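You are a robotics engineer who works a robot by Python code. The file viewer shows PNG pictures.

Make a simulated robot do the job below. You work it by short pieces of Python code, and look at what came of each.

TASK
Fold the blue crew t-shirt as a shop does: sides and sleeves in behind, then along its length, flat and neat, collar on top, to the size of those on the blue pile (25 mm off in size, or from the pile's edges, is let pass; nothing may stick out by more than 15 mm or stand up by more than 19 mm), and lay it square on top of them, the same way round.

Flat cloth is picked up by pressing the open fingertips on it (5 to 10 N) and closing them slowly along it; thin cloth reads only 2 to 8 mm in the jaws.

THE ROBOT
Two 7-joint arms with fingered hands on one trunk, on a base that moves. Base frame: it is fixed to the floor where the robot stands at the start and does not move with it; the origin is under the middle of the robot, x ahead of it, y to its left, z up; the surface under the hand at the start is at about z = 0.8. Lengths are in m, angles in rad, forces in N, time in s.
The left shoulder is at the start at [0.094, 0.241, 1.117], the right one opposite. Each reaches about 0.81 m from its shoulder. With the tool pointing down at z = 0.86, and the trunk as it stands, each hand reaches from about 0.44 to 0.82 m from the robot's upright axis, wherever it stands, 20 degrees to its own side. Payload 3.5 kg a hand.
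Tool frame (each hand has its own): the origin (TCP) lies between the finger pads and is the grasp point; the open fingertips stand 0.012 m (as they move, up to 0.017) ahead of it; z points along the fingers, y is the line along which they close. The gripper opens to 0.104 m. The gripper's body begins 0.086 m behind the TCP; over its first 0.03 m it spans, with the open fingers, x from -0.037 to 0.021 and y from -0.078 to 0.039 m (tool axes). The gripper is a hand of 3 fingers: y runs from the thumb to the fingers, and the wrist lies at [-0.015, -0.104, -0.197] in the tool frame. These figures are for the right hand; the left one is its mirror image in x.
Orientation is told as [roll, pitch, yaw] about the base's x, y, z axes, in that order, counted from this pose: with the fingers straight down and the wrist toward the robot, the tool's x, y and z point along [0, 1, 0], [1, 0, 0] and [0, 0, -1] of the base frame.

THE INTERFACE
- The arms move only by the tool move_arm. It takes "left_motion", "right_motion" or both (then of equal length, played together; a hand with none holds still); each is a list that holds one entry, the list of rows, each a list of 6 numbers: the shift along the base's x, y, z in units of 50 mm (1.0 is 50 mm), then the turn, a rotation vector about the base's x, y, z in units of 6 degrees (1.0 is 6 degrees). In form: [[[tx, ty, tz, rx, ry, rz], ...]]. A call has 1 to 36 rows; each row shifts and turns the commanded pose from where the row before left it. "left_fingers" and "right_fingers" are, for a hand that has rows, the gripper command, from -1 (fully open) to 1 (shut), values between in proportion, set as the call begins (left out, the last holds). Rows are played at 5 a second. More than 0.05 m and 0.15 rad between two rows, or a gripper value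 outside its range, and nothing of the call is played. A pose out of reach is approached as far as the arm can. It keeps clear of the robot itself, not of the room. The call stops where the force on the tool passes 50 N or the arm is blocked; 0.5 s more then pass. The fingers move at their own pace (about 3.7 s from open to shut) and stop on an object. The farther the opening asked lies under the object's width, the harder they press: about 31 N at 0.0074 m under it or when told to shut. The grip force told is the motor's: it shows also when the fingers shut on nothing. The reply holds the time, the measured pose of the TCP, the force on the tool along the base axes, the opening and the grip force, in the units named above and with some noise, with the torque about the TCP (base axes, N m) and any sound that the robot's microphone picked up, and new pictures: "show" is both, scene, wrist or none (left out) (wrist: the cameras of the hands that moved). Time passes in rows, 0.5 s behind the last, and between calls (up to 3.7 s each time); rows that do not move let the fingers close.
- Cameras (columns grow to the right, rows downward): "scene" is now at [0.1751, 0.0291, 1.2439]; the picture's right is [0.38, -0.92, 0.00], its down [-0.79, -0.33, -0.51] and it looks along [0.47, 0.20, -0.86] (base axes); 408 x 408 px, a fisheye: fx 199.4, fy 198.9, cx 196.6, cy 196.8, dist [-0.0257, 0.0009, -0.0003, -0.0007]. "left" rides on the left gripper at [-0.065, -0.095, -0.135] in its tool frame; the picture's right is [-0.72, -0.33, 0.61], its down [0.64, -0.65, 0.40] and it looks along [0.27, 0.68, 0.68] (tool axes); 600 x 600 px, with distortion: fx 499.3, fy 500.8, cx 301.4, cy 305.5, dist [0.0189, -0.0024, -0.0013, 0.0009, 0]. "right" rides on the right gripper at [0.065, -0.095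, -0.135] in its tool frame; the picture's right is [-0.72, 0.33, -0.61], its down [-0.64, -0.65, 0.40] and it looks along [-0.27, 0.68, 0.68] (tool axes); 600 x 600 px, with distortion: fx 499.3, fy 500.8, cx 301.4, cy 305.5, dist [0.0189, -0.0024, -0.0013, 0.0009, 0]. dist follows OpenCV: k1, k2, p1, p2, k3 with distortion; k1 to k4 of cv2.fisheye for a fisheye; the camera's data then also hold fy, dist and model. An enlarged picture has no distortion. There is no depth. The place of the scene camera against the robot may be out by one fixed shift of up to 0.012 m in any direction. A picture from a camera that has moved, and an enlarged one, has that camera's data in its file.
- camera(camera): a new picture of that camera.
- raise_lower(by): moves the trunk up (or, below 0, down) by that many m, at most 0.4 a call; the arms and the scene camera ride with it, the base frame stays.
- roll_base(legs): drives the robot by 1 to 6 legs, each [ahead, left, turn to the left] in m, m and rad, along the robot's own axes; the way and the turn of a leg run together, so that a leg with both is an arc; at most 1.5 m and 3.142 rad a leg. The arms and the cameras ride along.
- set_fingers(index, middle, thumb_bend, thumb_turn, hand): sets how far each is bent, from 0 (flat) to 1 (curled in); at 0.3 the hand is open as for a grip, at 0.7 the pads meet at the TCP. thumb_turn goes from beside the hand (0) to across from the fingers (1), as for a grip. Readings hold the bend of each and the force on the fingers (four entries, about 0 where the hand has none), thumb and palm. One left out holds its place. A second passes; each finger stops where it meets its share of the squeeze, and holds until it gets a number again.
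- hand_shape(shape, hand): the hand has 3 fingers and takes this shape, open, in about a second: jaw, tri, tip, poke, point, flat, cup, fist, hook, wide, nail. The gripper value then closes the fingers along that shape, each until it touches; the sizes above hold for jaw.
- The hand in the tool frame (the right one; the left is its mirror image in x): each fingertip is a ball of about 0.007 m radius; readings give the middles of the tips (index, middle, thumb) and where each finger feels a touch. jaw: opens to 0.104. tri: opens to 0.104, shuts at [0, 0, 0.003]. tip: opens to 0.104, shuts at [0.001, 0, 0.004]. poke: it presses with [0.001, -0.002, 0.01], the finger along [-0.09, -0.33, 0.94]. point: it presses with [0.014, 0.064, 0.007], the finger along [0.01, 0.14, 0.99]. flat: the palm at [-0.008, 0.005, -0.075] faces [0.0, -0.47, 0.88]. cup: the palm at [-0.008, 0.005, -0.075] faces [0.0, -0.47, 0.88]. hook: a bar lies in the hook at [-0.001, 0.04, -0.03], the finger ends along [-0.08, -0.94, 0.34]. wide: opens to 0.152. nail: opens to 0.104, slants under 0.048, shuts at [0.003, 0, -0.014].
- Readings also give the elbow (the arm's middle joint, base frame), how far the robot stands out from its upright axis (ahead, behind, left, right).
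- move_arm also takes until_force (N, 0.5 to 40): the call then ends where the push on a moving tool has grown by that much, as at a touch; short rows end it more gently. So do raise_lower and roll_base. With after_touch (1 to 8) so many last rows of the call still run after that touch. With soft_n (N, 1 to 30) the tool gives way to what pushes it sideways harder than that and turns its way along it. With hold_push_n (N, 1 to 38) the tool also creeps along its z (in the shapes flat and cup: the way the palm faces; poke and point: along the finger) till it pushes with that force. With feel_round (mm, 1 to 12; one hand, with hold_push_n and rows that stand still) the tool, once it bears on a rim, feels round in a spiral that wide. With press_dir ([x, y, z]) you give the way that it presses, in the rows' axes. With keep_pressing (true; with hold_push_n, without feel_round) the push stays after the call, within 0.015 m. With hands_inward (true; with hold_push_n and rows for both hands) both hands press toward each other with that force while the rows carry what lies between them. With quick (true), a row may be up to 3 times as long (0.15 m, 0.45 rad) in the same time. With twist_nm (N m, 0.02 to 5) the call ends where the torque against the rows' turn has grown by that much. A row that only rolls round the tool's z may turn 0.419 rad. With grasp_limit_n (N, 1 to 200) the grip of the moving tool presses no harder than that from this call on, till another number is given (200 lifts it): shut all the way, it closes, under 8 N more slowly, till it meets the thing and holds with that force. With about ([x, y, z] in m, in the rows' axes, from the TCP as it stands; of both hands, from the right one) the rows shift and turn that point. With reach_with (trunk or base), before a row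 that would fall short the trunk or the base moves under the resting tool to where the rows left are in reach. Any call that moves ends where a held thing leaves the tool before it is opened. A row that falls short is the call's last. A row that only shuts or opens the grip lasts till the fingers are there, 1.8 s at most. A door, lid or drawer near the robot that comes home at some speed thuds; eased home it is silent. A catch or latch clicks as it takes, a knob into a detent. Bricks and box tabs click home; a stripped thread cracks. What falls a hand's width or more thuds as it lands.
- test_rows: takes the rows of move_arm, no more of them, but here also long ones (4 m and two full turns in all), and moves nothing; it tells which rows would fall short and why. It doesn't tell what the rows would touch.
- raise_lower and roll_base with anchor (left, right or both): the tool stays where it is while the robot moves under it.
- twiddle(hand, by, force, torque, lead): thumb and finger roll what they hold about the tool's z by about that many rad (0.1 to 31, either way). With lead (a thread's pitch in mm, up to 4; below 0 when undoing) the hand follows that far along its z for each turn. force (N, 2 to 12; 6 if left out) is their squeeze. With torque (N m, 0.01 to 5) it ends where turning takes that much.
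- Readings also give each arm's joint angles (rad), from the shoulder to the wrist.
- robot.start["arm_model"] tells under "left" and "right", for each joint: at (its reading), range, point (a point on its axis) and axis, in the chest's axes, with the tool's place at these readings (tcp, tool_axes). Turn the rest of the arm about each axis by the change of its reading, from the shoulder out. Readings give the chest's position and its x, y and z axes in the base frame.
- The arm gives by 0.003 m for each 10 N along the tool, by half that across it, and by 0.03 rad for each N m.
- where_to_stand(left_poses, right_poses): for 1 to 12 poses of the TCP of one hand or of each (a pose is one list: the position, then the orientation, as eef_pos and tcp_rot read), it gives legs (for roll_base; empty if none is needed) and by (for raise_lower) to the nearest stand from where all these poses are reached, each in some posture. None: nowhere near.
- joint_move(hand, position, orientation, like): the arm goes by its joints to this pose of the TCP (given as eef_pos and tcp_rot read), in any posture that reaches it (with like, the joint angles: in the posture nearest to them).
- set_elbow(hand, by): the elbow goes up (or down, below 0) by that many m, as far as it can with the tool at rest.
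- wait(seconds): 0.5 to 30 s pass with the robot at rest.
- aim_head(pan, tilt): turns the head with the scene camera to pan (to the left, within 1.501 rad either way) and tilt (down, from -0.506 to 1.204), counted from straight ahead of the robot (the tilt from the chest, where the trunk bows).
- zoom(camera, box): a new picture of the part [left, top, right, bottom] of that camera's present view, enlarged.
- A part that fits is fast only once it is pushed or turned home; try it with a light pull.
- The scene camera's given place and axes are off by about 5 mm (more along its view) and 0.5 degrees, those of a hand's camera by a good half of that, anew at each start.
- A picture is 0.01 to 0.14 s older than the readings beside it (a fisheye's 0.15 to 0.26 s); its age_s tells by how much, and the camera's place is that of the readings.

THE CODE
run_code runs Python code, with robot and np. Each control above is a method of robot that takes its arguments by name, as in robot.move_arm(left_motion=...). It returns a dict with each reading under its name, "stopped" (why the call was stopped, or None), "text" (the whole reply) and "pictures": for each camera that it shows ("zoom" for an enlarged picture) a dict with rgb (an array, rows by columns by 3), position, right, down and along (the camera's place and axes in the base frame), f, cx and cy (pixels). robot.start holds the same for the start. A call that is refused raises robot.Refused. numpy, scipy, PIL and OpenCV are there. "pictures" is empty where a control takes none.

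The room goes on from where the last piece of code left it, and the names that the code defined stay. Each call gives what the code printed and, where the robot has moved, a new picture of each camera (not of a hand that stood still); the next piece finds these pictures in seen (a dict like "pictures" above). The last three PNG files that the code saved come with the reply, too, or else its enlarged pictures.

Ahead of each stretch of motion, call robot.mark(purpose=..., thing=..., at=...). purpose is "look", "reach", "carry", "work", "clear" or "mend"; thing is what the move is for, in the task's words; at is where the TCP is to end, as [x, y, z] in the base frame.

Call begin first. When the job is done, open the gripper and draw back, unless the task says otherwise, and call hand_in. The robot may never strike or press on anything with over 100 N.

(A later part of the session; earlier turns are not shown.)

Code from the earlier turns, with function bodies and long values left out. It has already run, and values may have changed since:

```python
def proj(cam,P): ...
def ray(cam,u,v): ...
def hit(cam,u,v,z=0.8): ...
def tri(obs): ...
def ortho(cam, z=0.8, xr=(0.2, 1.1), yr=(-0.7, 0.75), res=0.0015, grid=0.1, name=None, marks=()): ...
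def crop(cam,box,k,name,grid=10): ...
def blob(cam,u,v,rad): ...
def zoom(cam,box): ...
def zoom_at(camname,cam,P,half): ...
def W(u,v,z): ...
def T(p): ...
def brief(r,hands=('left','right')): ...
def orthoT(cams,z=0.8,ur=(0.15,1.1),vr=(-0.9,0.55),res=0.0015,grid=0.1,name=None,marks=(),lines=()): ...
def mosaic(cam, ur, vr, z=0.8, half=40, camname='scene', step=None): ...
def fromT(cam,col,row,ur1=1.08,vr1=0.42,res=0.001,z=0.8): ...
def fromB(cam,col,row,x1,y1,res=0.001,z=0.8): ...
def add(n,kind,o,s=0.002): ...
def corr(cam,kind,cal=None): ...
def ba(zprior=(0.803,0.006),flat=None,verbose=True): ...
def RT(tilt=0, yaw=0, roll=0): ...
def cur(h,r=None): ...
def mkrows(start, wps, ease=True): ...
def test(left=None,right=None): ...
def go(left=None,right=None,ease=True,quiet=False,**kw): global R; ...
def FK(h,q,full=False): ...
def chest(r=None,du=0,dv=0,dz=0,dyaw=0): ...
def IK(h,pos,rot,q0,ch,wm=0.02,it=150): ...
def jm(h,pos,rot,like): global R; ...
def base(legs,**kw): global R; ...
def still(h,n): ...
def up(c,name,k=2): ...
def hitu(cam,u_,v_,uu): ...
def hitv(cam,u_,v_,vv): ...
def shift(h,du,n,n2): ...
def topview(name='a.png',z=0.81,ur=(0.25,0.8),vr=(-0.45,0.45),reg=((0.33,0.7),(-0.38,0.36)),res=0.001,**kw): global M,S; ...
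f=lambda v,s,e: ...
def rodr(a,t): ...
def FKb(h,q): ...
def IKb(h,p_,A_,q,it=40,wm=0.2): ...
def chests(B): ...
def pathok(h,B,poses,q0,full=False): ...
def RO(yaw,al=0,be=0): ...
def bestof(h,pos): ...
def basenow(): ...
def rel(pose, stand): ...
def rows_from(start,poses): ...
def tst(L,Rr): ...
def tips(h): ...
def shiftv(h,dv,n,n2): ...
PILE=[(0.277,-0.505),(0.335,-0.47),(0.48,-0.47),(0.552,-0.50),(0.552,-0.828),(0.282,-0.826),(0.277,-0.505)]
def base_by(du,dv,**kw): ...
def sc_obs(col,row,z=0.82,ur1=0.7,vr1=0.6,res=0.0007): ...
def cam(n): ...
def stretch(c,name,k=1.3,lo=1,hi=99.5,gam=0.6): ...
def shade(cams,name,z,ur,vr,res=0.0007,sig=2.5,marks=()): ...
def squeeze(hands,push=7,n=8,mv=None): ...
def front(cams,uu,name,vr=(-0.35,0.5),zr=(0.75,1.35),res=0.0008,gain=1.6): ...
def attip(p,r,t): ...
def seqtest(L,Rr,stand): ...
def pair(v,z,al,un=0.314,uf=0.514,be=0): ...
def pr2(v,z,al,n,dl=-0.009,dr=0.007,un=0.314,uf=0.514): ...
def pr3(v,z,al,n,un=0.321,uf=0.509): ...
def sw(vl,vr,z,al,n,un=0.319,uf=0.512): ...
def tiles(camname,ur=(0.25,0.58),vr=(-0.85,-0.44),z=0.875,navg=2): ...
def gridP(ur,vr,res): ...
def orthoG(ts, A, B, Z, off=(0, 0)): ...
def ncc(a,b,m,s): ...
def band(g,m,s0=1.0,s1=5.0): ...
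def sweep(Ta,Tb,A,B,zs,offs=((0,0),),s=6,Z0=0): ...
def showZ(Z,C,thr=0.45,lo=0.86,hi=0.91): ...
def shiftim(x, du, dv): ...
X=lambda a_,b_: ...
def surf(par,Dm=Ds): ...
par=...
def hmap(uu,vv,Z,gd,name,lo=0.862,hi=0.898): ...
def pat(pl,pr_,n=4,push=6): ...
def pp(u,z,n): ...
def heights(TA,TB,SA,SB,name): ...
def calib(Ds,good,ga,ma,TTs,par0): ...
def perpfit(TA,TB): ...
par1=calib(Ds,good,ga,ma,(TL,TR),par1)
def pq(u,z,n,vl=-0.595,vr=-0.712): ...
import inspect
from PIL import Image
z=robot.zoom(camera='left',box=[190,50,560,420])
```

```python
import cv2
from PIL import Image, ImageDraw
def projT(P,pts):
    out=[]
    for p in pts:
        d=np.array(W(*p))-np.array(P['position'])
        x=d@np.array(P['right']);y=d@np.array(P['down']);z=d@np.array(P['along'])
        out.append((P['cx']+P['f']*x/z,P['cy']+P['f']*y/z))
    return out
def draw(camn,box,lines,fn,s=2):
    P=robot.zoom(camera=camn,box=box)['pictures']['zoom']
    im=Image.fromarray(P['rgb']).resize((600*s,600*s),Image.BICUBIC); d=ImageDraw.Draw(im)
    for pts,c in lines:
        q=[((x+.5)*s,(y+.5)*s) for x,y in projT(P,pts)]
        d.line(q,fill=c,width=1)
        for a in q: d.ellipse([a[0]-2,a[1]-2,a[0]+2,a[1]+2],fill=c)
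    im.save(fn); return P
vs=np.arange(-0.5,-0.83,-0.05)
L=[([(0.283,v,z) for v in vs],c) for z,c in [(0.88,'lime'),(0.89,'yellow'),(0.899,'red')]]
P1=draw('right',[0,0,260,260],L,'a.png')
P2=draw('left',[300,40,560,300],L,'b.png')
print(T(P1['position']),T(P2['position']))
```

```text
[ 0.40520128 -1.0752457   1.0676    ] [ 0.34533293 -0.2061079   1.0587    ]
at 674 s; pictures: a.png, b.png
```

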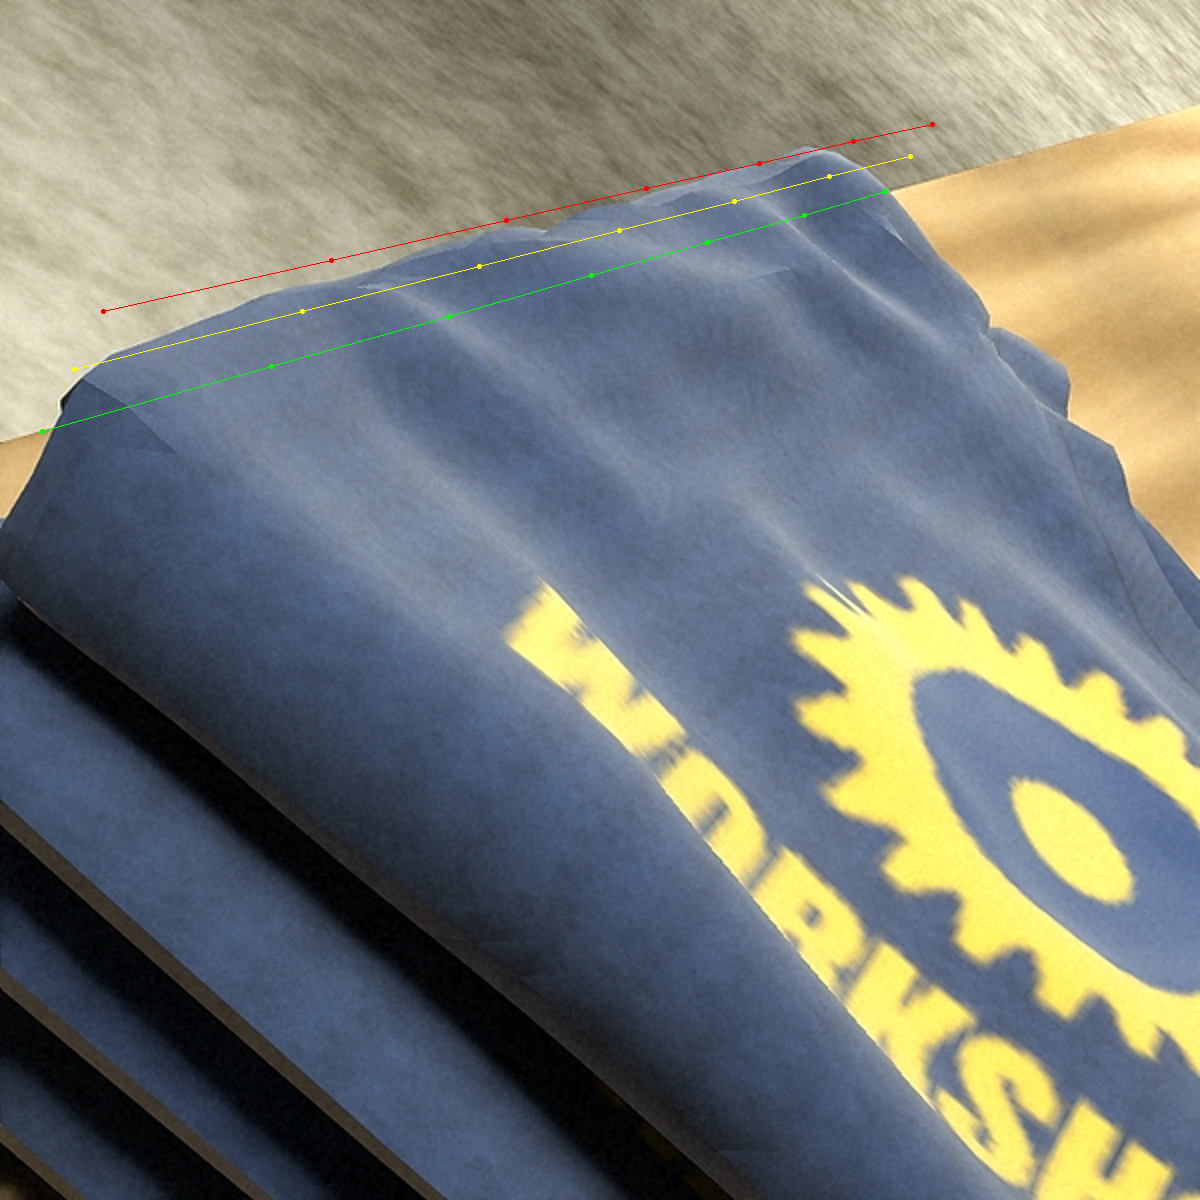

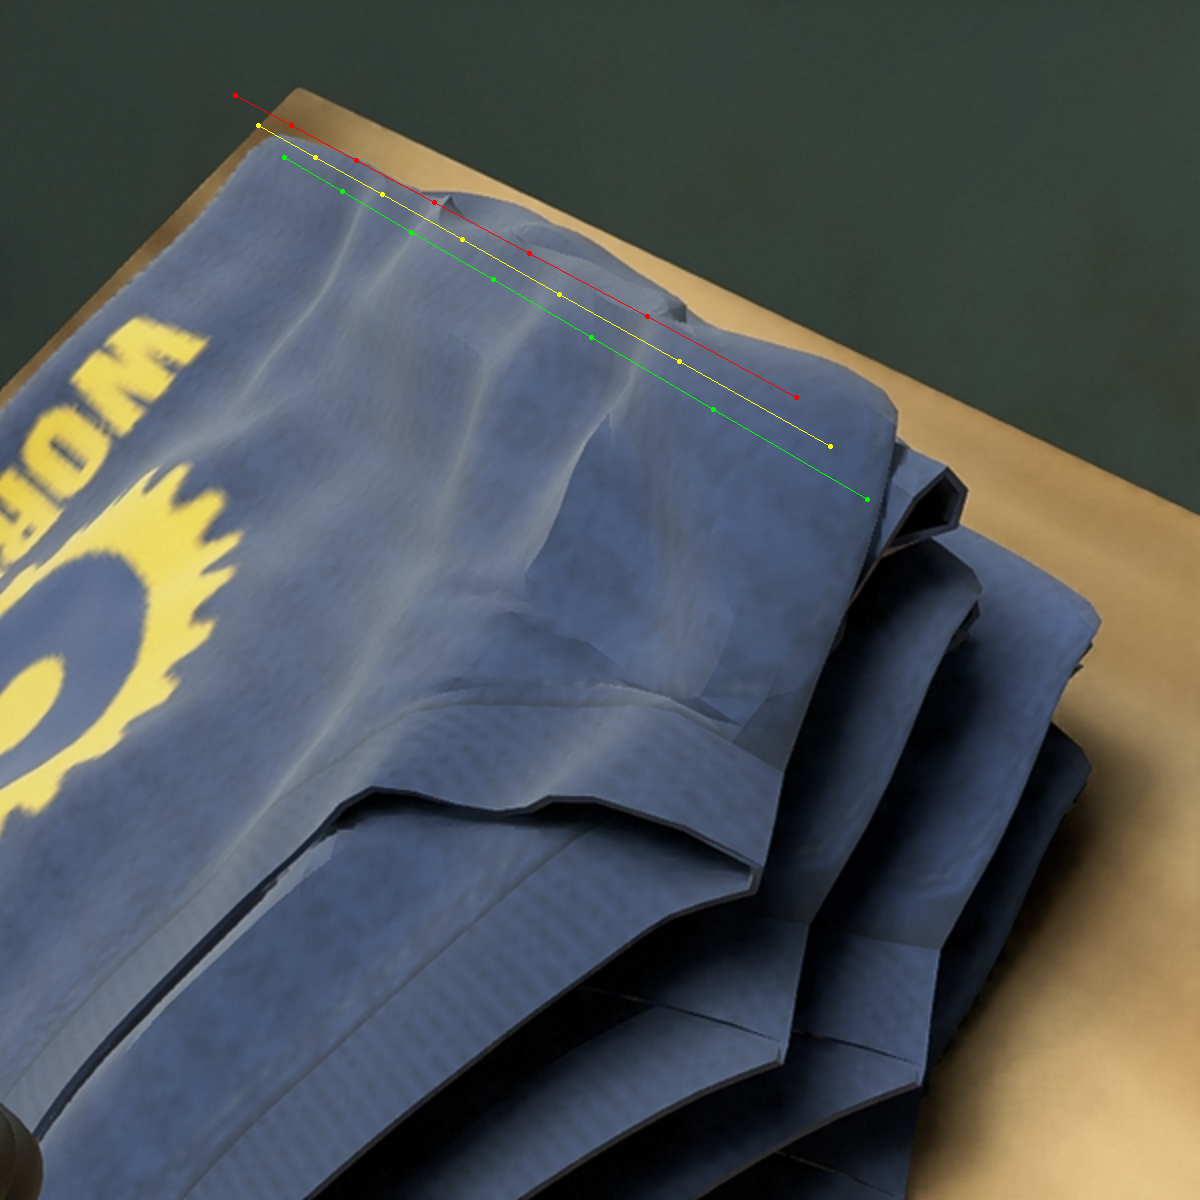

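```python
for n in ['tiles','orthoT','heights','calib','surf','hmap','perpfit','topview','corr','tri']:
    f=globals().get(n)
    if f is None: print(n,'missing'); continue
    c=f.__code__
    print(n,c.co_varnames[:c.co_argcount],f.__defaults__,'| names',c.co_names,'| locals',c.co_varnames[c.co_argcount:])
print(par1)
TS=tiles('scene')
print(type(TS),len(TS),type(TS[0]),TS[0].keys() if isinstance(TS[0],dict) else '')
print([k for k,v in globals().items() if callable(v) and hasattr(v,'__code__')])
```

```text
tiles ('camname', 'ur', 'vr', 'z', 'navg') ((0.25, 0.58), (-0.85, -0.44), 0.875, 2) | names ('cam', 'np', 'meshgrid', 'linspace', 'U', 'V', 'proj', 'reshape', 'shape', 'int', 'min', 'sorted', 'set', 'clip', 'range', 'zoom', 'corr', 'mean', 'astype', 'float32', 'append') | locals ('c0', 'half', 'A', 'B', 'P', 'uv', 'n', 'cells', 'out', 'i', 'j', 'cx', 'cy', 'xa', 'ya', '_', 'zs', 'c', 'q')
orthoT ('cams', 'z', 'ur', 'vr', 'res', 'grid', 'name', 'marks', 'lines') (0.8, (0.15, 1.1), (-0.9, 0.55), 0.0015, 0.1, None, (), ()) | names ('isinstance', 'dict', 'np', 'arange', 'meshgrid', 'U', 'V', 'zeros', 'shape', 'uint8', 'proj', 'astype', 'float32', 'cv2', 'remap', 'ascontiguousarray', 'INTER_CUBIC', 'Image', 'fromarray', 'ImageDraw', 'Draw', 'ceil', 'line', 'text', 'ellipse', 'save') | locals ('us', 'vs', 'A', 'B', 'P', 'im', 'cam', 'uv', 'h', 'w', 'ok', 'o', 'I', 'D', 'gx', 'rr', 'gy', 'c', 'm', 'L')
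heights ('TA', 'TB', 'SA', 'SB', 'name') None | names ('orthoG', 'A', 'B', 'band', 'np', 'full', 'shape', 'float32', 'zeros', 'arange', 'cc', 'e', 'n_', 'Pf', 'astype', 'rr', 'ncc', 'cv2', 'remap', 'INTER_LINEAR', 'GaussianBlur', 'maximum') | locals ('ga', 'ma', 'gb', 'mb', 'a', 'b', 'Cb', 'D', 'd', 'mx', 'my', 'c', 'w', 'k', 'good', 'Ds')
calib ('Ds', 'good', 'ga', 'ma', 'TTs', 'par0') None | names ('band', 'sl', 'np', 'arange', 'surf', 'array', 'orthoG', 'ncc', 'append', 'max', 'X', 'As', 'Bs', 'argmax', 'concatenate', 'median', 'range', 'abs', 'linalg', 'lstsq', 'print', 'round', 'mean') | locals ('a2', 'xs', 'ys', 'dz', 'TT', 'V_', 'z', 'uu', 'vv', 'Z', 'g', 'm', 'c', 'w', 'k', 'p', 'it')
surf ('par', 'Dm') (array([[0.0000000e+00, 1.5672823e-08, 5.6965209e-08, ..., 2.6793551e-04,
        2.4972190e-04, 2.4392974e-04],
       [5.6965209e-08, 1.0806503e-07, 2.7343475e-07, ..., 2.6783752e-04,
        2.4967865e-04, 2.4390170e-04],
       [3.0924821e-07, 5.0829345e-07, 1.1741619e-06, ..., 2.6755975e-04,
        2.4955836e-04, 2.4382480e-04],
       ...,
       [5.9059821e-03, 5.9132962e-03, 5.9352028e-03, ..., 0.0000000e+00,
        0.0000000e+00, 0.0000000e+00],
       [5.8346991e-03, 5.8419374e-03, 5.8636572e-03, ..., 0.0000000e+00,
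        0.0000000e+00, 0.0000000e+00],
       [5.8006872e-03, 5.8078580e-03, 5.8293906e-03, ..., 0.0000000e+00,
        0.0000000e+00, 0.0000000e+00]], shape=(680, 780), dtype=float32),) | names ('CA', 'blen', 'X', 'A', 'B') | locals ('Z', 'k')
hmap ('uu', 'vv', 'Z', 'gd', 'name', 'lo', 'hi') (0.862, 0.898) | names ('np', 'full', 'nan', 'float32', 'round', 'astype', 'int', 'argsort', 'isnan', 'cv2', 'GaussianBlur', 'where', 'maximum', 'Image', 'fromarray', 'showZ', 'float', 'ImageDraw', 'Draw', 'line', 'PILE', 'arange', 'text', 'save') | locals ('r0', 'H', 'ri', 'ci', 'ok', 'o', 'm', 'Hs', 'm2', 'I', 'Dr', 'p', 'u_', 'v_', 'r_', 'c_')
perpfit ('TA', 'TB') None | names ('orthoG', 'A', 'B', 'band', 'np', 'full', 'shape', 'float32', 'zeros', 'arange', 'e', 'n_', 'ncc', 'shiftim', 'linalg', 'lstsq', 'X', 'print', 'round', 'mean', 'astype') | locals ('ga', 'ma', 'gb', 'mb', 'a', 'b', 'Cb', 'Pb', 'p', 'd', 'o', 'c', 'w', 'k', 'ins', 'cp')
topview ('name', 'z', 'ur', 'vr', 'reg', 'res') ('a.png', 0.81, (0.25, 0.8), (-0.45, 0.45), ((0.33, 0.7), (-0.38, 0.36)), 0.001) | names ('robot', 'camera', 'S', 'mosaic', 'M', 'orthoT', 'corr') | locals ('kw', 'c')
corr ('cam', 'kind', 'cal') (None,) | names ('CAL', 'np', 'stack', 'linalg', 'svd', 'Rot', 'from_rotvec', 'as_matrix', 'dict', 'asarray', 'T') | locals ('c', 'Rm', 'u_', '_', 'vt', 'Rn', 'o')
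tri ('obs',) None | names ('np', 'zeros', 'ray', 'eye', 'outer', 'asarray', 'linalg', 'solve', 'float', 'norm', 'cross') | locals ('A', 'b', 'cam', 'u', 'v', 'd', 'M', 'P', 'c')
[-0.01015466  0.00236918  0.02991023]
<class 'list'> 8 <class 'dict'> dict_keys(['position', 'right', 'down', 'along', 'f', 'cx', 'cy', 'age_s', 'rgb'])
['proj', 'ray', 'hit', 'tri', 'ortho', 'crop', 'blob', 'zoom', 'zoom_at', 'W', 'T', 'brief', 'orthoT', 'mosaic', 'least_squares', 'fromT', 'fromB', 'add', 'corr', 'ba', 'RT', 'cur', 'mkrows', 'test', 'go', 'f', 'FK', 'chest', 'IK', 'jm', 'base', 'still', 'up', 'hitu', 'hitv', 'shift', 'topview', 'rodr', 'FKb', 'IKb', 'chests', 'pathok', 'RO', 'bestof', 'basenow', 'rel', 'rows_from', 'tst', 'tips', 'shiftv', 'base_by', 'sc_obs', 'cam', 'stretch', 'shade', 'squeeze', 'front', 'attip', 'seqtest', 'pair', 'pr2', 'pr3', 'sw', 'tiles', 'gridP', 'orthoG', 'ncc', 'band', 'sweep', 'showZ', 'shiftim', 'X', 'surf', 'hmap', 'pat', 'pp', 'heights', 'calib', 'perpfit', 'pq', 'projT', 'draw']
at 674 s; pictures: 1557_zoom.png, 1558_zoom.png, 1559_zoom.png
```

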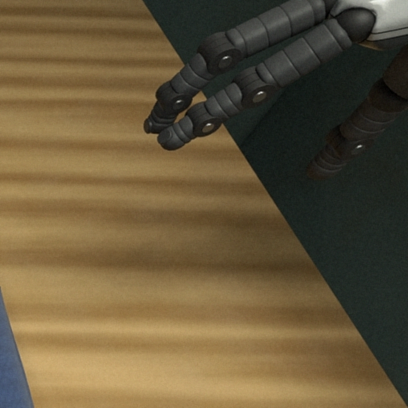

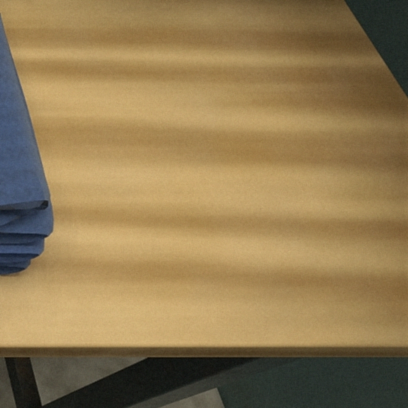

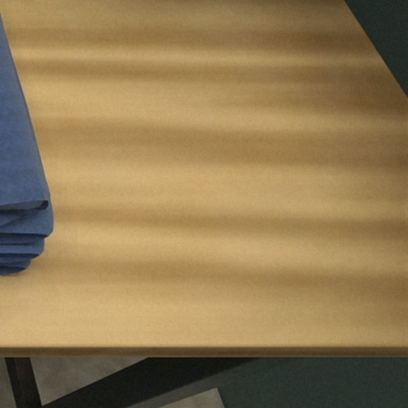

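```python
TL,TR=tiles('left',navg=1),tiles('right',navg=1)
from scipy import ndimage as ndi
res_=0.0005
us_=np.arange(0.58,0.25,-res_); vs_=np.arange(-0.45,-0.84,-res_)
Bg,Ag=np.meshgrid(vs_,us_)
Cs=np.array(T(TS[0]['position']))
Uv=np.array(W(1,0,0))-np.array(W(0,0,0)); Vv=np.array(W(0,1,0))-np.array(W(0,0,0)); O_=np.array(W(0,0,0))
def pts_at(Z):
    k=(Z-Cs[2])/(0.88-Cs[2])
    return Cs[0]+(Ag-Cs[0])*k, Cs[1]+(Bg-Cs[1])*k, Z*np.ones_like(Ag)
def samp(TT,uvz,off=(0,0,0)):
    u,v,z=uvz
    P=O_+(u+off[0])[...,None]*Uv+(v+off[1])[...,None]*Vv+(z+off[2])[...,None]*np.array([0,0,1.])
    acc=np.zeros(u.shape,np.float32); wt=np.zeros(u.shape,np.float32)
    for c in TT:
        d=P-np.asarray(c['position']); zz=d@np.asarray(c['along'])
        x=(c['cx']+c['f']*(d@np.asarray(c['right']))/zz).astype(np.float32); y=(c['cy']+c['f']*(d@np.asarray(c['down']))/zz).astype(np.float32)
        if 'g_' not in c: c['g_']=np.log(np.asarray(c['rgb'],np.float32).mean(2)+5)
        h,w=c['g_'].shape
        wv=np.clip(np.minimum(np.minimum(x,w-1-x),np.minimum(y,h-1-y))/15,0,1)*(zz>0)
        if wv.max()==0: continue
        acc+=cv2.remap(c['g_'],x,y,cv2.INTER_LINEAR)*wv; wt+=wv
    return (acc/np.maximum(wt,1e-6)).astype(np.float32), wt>0
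def bp(g): return cv2.GaussianBlur(g,(0,0),1.3)-cv2.GaussianBlur(g,(0,0),5)
def nc(a,b,s):
    G=lambda x:cv2.GaussianBlur(x,(0,0),s)
    a=np.clip(a,-.03,.03);b=np.clip(b,-.03,.03)
    return G(a*b)/np.sqrt(G(a*a)*G(b*b)+1e-12)
gs,ms=samp(TS,pts_at(0.88)); a_=bp(gs)
import time;t0=time.time()
zs_=np.arange(0.862,0.905,0.001)
out={}
for nm,TT in (('L',TL),('R',TR)):
    best=None
    Cv=[]
    for z in zs_:
        g,m=samp(TT,pts_at(z)); Cv.append(nc(a_,bp(g),12)*m)
    Cv=np.array(Cv); out[nm]=Cv
    print(nm,np.percentile(Cv.max(0),[25,50,75,90]),time.time()-t0)
def col(Z,c,thr=0.3):
    im=cv2.applyColorMap(np.clip((Z-0.862)/0.04*255,0,255).astype(np.uint8),cv2.COLORMAP_JET)[...,::-1].copy()
    im[c<thr]=0; return im
Image.fromarray(np.hstack([col(zs_[out[n].argmax(0)],out[n].max(0)) for n in 'LR'])).save('a.png')
```

```text
L [0.25938022 0.34521586 0.46549241 0.63929124] 5.2119059562683105
R [0.25939891 0.33983411 0.44620957 0.5757803 ] 10.363920211791992
at 674 s; pictures: a.png
```

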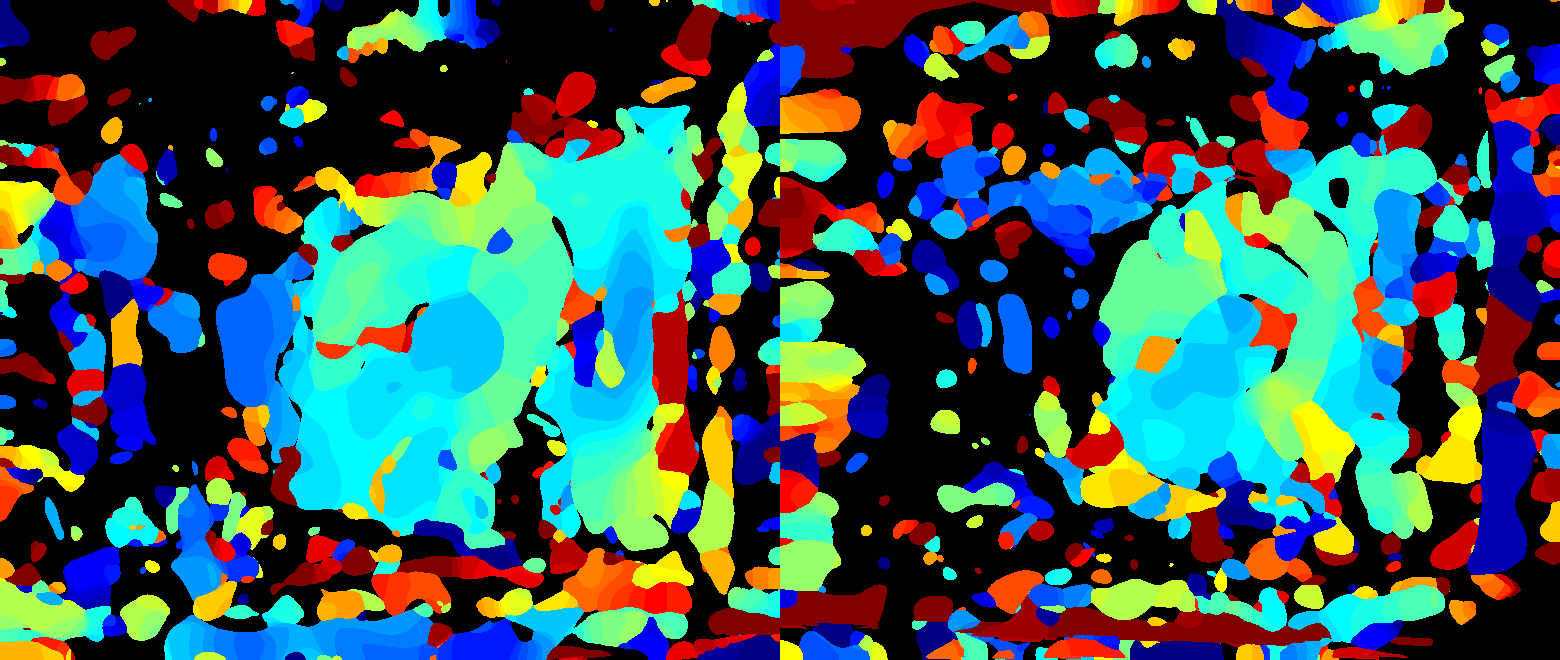

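```python
TA=tiles('scene'); SA=cam('scene')
robot.mark(purpose='look', thing='blue crew t-shirt', at=[float(x) for x in W(0.41,-0.33,0.95)])
r=robot.aim_head(pan=-1.0,tilt=1.0)
TB=tiles('scene'); SB=cam('scene')
Pf=perpfit(TA,TB); CA=T(SA['position'])
Ds,good,ga,ma=heights(TA,TB,SA,SB,'')
par1=calib(Ds,good,ga,ma,(TL,TR),par)
uu,vv,Z=surf(par1,Ds)
gd=ndi.binary_opening(good,iterations=5)
hmap(uu,vv,Z,gd,'h.png')
ins=gd&(uu>0.275)&(uu<0.555)&(vv<-0.48)&(vv>-0.815)&(Z>0.862)
print(np.percentile(Z[ins],[5,25,50,75,95,99,99.9]))
```

```text
perp [-0.0023 -0.0042 -0.0008] 0.46635369532428356
calib [0.0001 0.0057 0.0009] 0.89
[0.87125984 0.87585779 0.8788205  0.88241974 0.88845125 0.89179374
 0.89958082]
at 675 s; pictures: scene, h.png
```

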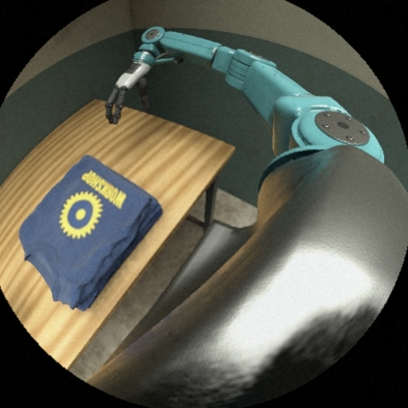

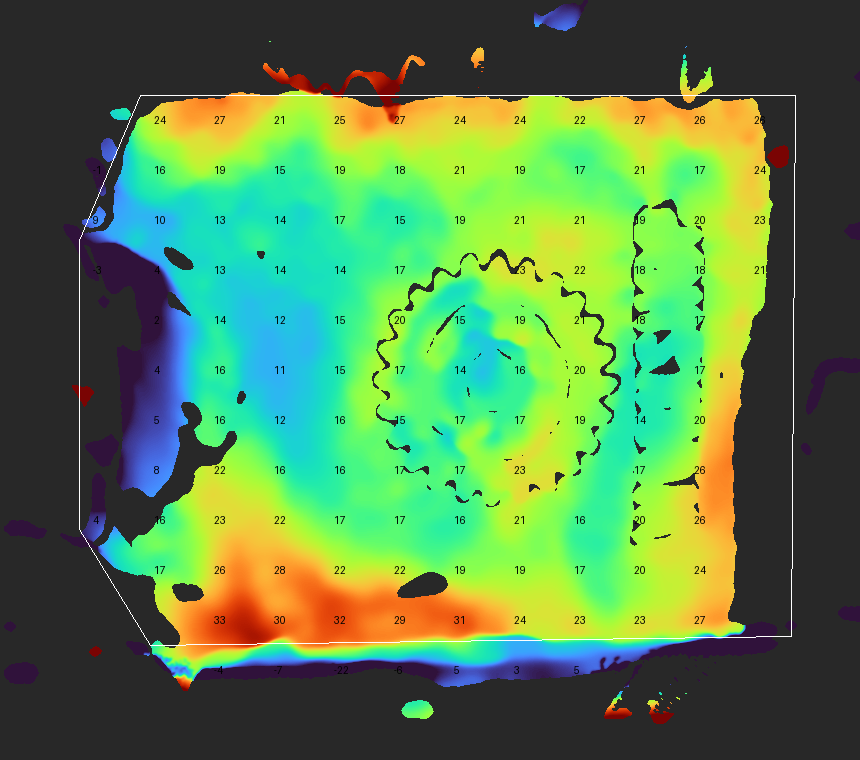

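```python
k=gd&(uu>0.275)&(uu<0.33)&(vv<-0.5)&(vv>-0.7)
i=np.argmax(np.where(k,Z,0)); print('peak',uu.flat[i],vv.flat[i],Z.flat[i])
us=np.arange(0.28,0.56,0.03)
L=[([(u,v,0.865) for u in us],c) for v,c in [(-0.80,'lime'),(-0.81,'yellow'),(-0.82,'red')]]+[([(u,-0.827,0.858) for u in us],'cyan')]
P1=draw('right',[0,50,400,450],L,'a.png')
orthoT(TB,z=0.875,ur=(0.23,0.6),vr=(-0.88,-0.44),res=0.0005,grid=0.05,name='b.png',lines=[PILE])
```

```text
peak 0.2818905611129636 -0.5568049960149987 0.8960775939688715
at 675 s; pictures: a.png, b.png
```

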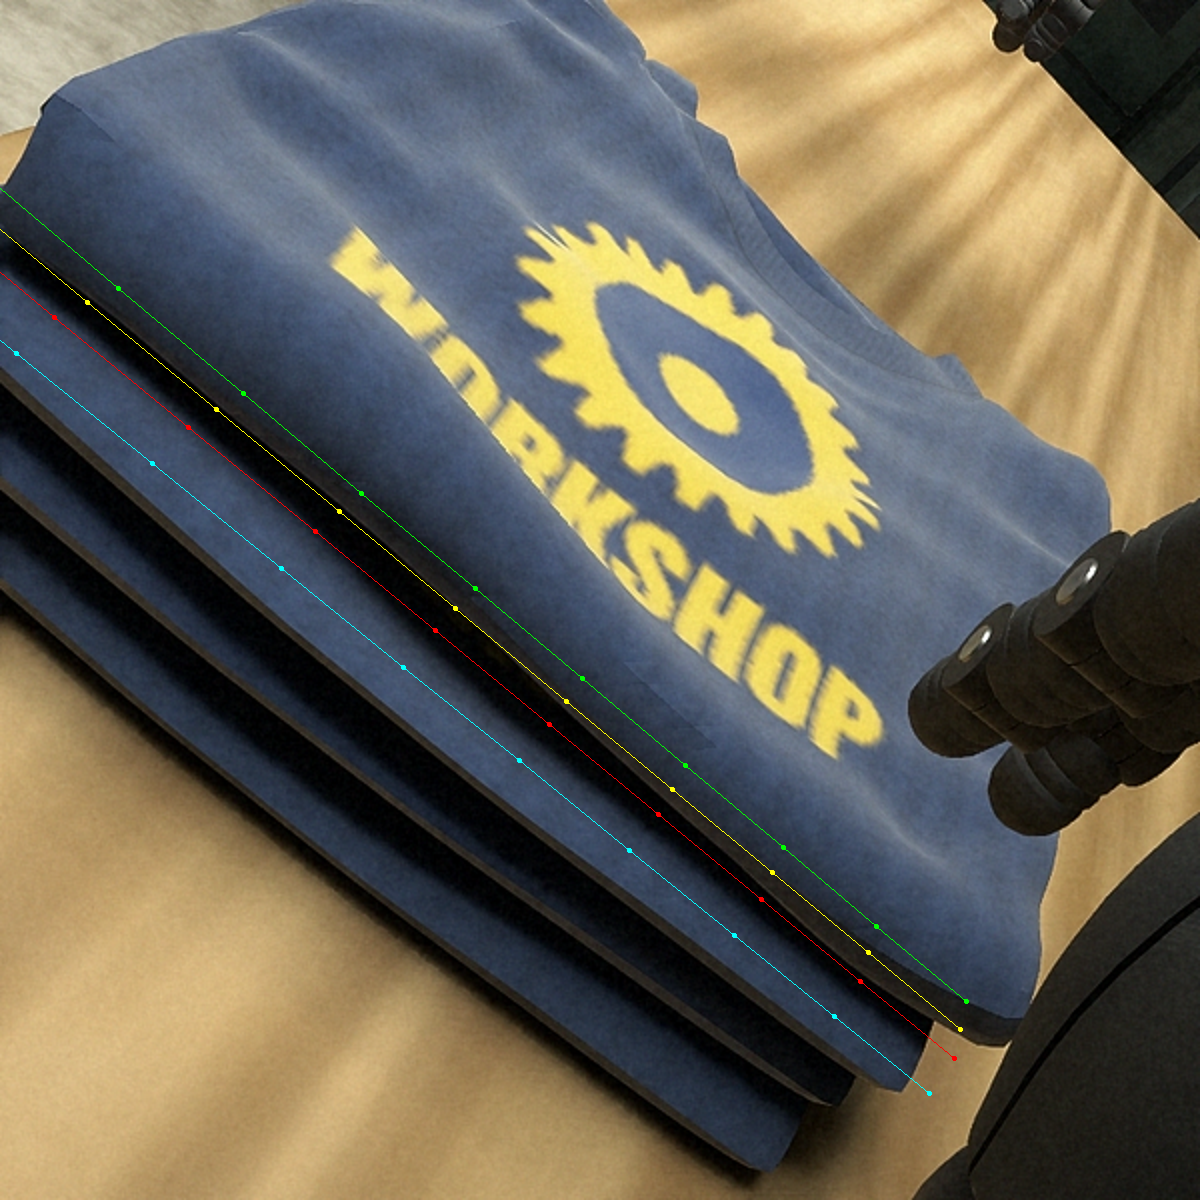

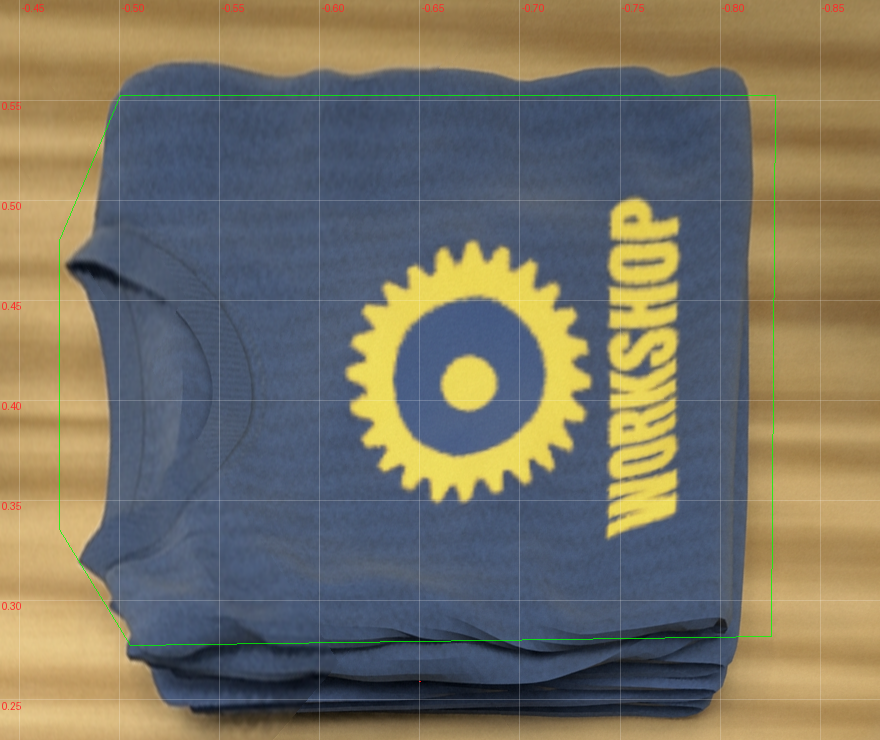

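```python
import dis
c=pat.__code__; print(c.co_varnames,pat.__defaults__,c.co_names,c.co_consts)
c=go.__code__; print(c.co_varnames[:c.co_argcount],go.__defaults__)
c=tst.__code__; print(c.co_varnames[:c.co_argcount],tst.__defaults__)
c=still.__code__; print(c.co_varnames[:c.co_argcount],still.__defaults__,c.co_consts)
dis.dis(pat)
```

```text
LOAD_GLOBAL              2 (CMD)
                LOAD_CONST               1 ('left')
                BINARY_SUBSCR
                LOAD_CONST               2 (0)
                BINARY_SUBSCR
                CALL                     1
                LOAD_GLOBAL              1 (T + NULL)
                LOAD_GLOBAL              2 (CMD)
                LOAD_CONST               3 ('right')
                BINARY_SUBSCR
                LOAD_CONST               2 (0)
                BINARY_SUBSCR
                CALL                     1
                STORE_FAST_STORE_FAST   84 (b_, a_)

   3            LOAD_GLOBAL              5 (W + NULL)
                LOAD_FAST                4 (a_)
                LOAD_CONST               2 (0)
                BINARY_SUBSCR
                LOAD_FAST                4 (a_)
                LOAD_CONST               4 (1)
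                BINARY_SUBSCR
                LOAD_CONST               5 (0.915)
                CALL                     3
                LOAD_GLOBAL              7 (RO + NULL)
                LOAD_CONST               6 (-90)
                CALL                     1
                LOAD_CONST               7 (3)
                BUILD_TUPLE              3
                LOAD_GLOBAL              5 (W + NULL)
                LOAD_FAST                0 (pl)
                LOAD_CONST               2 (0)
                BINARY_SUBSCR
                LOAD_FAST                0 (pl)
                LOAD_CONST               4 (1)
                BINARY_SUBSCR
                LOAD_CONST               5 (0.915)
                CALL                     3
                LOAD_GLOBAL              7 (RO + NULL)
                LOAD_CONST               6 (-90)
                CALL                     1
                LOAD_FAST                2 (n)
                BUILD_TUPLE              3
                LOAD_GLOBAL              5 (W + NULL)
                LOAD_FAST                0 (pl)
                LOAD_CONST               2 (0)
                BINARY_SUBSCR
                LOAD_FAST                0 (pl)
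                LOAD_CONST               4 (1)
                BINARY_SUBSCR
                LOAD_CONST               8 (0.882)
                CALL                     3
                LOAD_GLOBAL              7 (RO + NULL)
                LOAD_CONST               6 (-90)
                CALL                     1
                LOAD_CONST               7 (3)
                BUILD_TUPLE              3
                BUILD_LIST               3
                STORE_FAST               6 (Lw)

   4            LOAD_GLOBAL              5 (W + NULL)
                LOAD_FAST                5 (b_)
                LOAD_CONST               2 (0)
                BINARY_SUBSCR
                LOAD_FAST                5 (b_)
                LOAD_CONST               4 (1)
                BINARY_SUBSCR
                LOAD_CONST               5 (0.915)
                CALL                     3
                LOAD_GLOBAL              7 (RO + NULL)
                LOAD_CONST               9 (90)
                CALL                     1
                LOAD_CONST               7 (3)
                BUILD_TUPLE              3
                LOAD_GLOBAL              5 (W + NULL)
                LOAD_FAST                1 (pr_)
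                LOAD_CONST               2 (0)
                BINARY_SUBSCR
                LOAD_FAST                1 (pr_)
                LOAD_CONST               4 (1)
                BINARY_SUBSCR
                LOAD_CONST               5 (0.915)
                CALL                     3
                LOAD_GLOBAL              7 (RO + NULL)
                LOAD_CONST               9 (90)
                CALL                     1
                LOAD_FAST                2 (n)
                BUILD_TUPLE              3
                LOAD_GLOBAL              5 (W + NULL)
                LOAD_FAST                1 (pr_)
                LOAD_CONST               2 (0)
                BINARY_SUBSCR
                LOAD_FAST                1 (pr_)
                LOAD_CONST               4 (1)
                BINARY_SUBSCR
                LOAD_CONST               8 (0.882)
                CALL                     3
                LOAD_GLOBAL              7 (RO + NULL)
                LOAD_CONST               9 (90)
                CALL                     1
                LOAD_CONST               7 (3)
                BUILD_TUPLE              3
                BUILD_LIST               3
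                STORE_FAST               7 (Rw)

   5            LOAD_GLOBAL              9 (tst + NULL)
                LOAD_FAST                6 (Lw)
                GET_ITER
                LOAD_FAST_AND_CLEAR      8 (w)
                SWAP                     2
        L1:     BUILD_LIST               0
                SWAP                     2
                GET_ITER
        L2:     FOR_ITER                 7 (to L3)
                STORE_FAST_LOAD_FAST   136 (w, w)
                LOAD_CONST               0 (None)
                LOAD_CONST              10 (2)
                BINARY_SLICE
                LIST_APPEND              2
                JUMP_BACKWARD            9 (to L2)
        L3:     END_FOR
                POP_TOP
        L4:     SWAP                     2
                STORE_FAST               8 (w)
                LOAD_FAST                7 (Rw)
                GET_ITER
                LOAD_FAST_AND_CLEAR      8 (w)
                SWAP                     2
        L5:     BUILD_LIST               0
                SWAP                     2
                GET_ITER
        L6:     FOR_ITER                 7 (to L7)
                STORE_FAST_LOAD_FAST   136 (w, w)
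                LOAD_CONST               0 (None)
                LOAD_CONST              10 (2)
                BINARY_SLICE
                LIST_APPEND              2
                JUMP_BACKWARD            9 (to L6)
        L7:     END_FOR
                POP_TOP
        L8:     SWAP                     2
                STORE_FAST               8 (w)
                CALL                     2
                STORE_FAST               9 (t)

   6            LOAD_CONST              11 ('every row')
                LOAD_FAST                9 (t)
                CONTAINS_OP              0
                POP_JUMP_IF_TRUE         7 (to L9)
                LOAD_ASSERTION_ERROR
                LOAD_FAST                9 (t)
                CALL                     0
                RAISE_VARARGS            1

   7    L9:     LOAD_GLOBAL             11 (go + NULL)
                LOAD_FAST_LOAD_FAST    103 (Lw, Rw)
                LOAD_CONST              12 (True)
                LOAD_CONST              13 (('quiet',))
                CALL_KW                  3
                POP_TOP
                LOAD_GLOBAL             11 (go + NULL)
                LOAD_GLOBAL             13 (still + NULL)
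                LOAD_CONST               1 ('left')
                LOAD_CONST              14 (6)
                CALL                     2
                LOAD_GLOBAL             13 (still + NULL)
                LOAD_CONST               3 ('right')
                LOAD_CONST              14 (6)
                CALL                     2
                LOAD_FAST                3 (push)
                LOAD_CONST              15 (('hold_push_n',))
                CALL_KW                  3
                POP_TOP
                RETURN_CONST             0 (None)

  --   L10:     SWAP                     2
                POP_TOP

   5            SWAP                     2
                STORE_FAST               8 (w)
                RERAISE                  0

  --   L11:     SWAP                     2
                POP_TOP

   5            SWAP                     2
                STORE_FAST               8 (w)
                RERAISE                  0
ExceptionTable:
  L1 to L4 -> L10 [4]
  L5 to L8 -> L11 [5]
at 675 s; pictures: none, as the robot has not moved
```

```python
robot.mark(purpose='work', thing='blue crew t-shirt', at=[float(x) for x in W(0.287,-0.556,0.875)])
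Lw=[(W(0.287,-0.556,0.925),RO(-90),15),(W(0.287,-0.556,0.882),RO(-90),4)]
rows_=mkrows.__code__.co_varnames[:mkrows.__code__.co_argcount]; print(rows_)
t=tst([w[:2] for w in Lw],[(W(0.47,-0.95,0.96),RO(90,14))]*2); print(t)
assert 'every row' in t
go(Lw,None,left_fingers=1,grasp_limit_n=10)
go(still('left',6),None,hold_push_n=6)
```

```text
('start', 'wps', 'ease')
every row is in reach
t 679.7 stopped None base [0.106, -0.5973, 0.284] chest [0.1771, -0.575, 1.1192]
left T [ 0.2866 -0.5563  0.8828] rot [0.0, -0.003, -1.283] F [-0.2, -0.1, 1.2] w 0.028 gf 0.2 ff [0.0, 0.0, 0.0, 0.0, 0.1, 0.0] elbow [ 0.262 -0.174  1.063] q [1.548, 0.757, -1.459, 2.302, 1.44, -0.997, -0.047]
["left joints allow a turn about the tool's z of: [3.316, -0.524]"]
t 681.5 stopped None base [0.106, -0.5973, 0.284] chest [0.1771, -0.5752, 1.1192]
left T [ 0.2867 -0.5571  0.8785] rot [0.0, -0.007, -1.285] F [-0.9, -1.2, 3.3] w 0.0192 gf 10.1 ff [0.0, 0.0, 0.1, 0.0, 0.1, 0.0] elbow [ 0.261 -0.174  1.06 ] q [1.536, 0.757, -1.464, 2.297, 1.429, -0.99, -0.052]
["left joints allow a turn about the tool's z of: [3.316, -0.524]"]
at 682 s; pictures: scene, left
```

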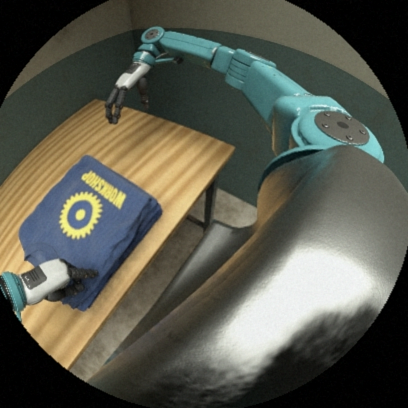

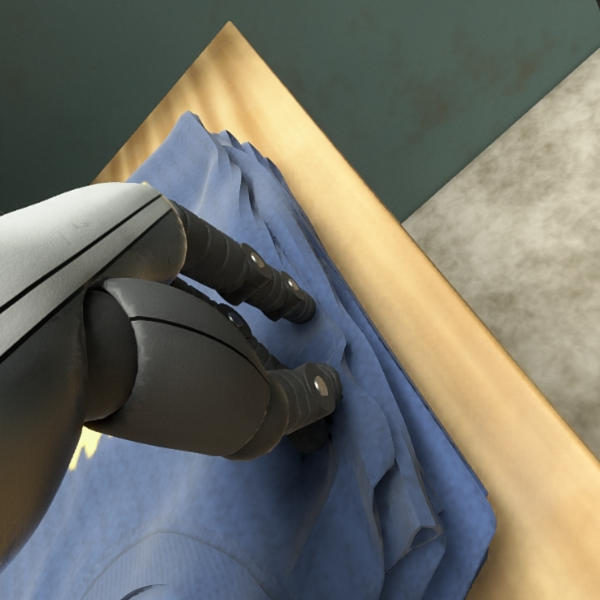

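```python
robot.mark(purpose='clear', thing='blue crew t-shirt', at=[float(x) for x in W(0.41,-0.33,0.95)])
r=go(still('left',4),None,left_fingers=0.35,show='wrist')
Image.fromarray(r['pictures']['left']['rgb']).save('a.png')
r=go([(W(0.287,-0.557,0.925),RO(-90),4)],None,show='wrist')
```

```text
t 683.4 stopped None base [0.106, -0.5973, 0.284] chest [0.1771, -0.5752, 1.1192]
left T [ 0.2868 -0.557   0.8787] rot [0.002, -0.007, -1.283] F [-0.2, -1.7, 3.7] w 0.0286 gf 2.3 ff [0.1, 0.1, 0.1, 0.0, 0.1, 0.1] elbow [ 0.261 -0.174  1.06 ] q [1.536, 0.757, -1.464, 2.299, 1.428, -0.988, -0.052]
["left joints allow a turn about the tool's z of: [3.316, -0.524]"]
t 685.0 stopped None base [0.106, -0.5973, 0.284] chest [0.1773, -0.575, 1.1192]
left T [ 0.2869 -0.5564  0.9239] rot [-0.003, 0.003, -1.285] F [-0.3, -0.1, -1.1] w 0.035 gf 0.1 ff [0.0, 0.0, 0.0, 0.0, 0.0, 0.1] elbow [ 0.267 -0.177  1.084] q [1.628, 0.744, -1.382, 2.304, 1.562, -1.066, -0.023]
["left joints allow a turn about the tool's z of: [3.316, -0.524]"]
at 685 s; pictures: scene, left, a.png
```

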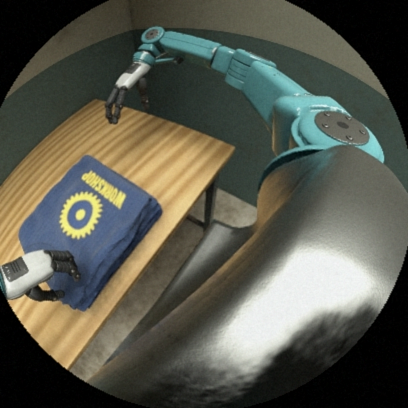

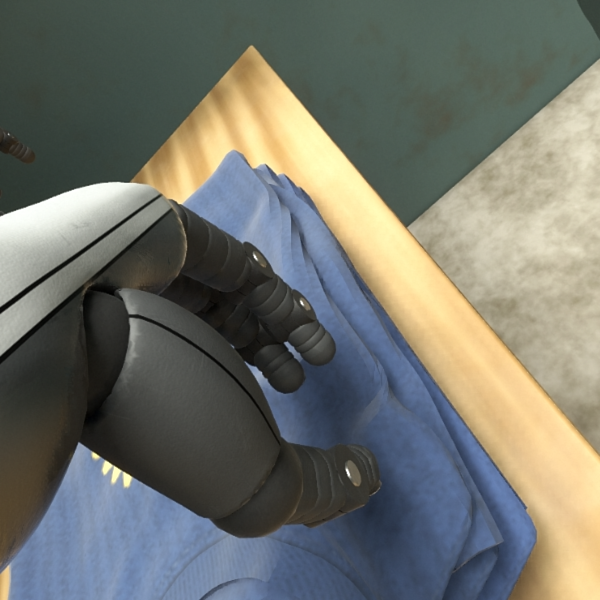

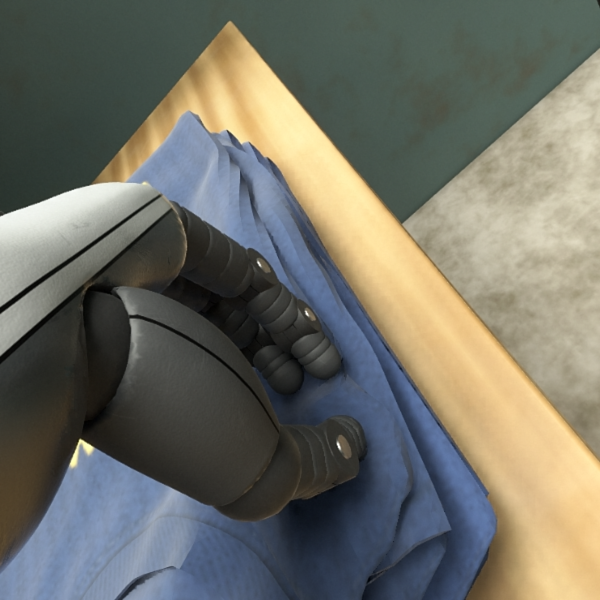

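```python
robot.mark(purpose='clear', thing='blue crew t-shirt', at=[float(x) for x in W(0.41,-0.33,0.95)])
r=go([(W(0.41,-0.33,0.95),RO(-90,-14),10)],None,left_fingers=-1)
TB=tiles('scene'); SB=cam('scene')
robot.mark(purpose='look', thing='blue crew t-shirt', at=[float(x) for x in W(0.41,-0.33,0.95)])
r=robot.aim_head(pan=0.0,tilt=1.0)
TA=tiles('scene'); SA=cam('scene')
TL,TR=tiles('left',navg=1),tiles('right',navg=1)
Pf=perpfit(TA,TB); CA=T(SA['position'])
Ds,good,ga,ma=heights(TA,TB,SA,SB,'')
par1=calib(Ds,good,ga,ma,(TL,TR),par)
uu,vv,Z=surf(par1,Ds)
gd=ndi.binary_opening(good,iterations=5)
hmap(uu,vv,Z,gd,'h.png')
ins=gd&(uu>0.275)&(uu<0.54)&(vv<-0.48)&(vv>-0.815)&(Z>0.862)
print(np.percentile(Z[ins],[5,25,50,75,95,99,99.9]))
k=gd&(uu>0.275)&(uu<0.33)&(vv<-0.5)&(vv>-0.7)
i=np.argmax(np.where(k,Z,0)); print('peak',uu.flat[i],vv.flat[i],Z.flat[i])
topview('a.png',z=0.87,ur=(0.22,0.34),vr=(-0.86,-0.44),reg=((0.23,0.33),(-0.85,-0.45)),res=0.0003,lines=[PILE])
```

```text
t 687.4 stopped None base [0.106, -0.5973, 0.284] chest [0.1773, -0.575, 1.119]
left T [ 0.4105 -0.3287  0.9495] rot [0.003, -0.239, -1.288] F [-0.5, 0.2, -0.2] w 0.0964 gf 0.0 ff [0.1, 0.0, 0.0, 0.0, 0.0, 0.1] elbow [ 0.162 -0.091  1.082] q [1.45, 1.185, -1.134, 1.651, 2.265, -1.333, -1.187]
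["left joints allow a turn about the tool's z of: [2.094, -3.665]"]
perp [-0.0027 -0.0038 -0.0021] 0.46330316742081445
calib [-0.0001 -0.0003  0.002 ] 0.9
[0.87173721 0.87633367 0.87952361 0.88267105 0.88751472 0.89046076
 0.89167448]
peak 0.2856021756191018 -0.6617324963978456 0.8923231002698744
at 702 s; pictures: scene, left, h.png, a.png
```

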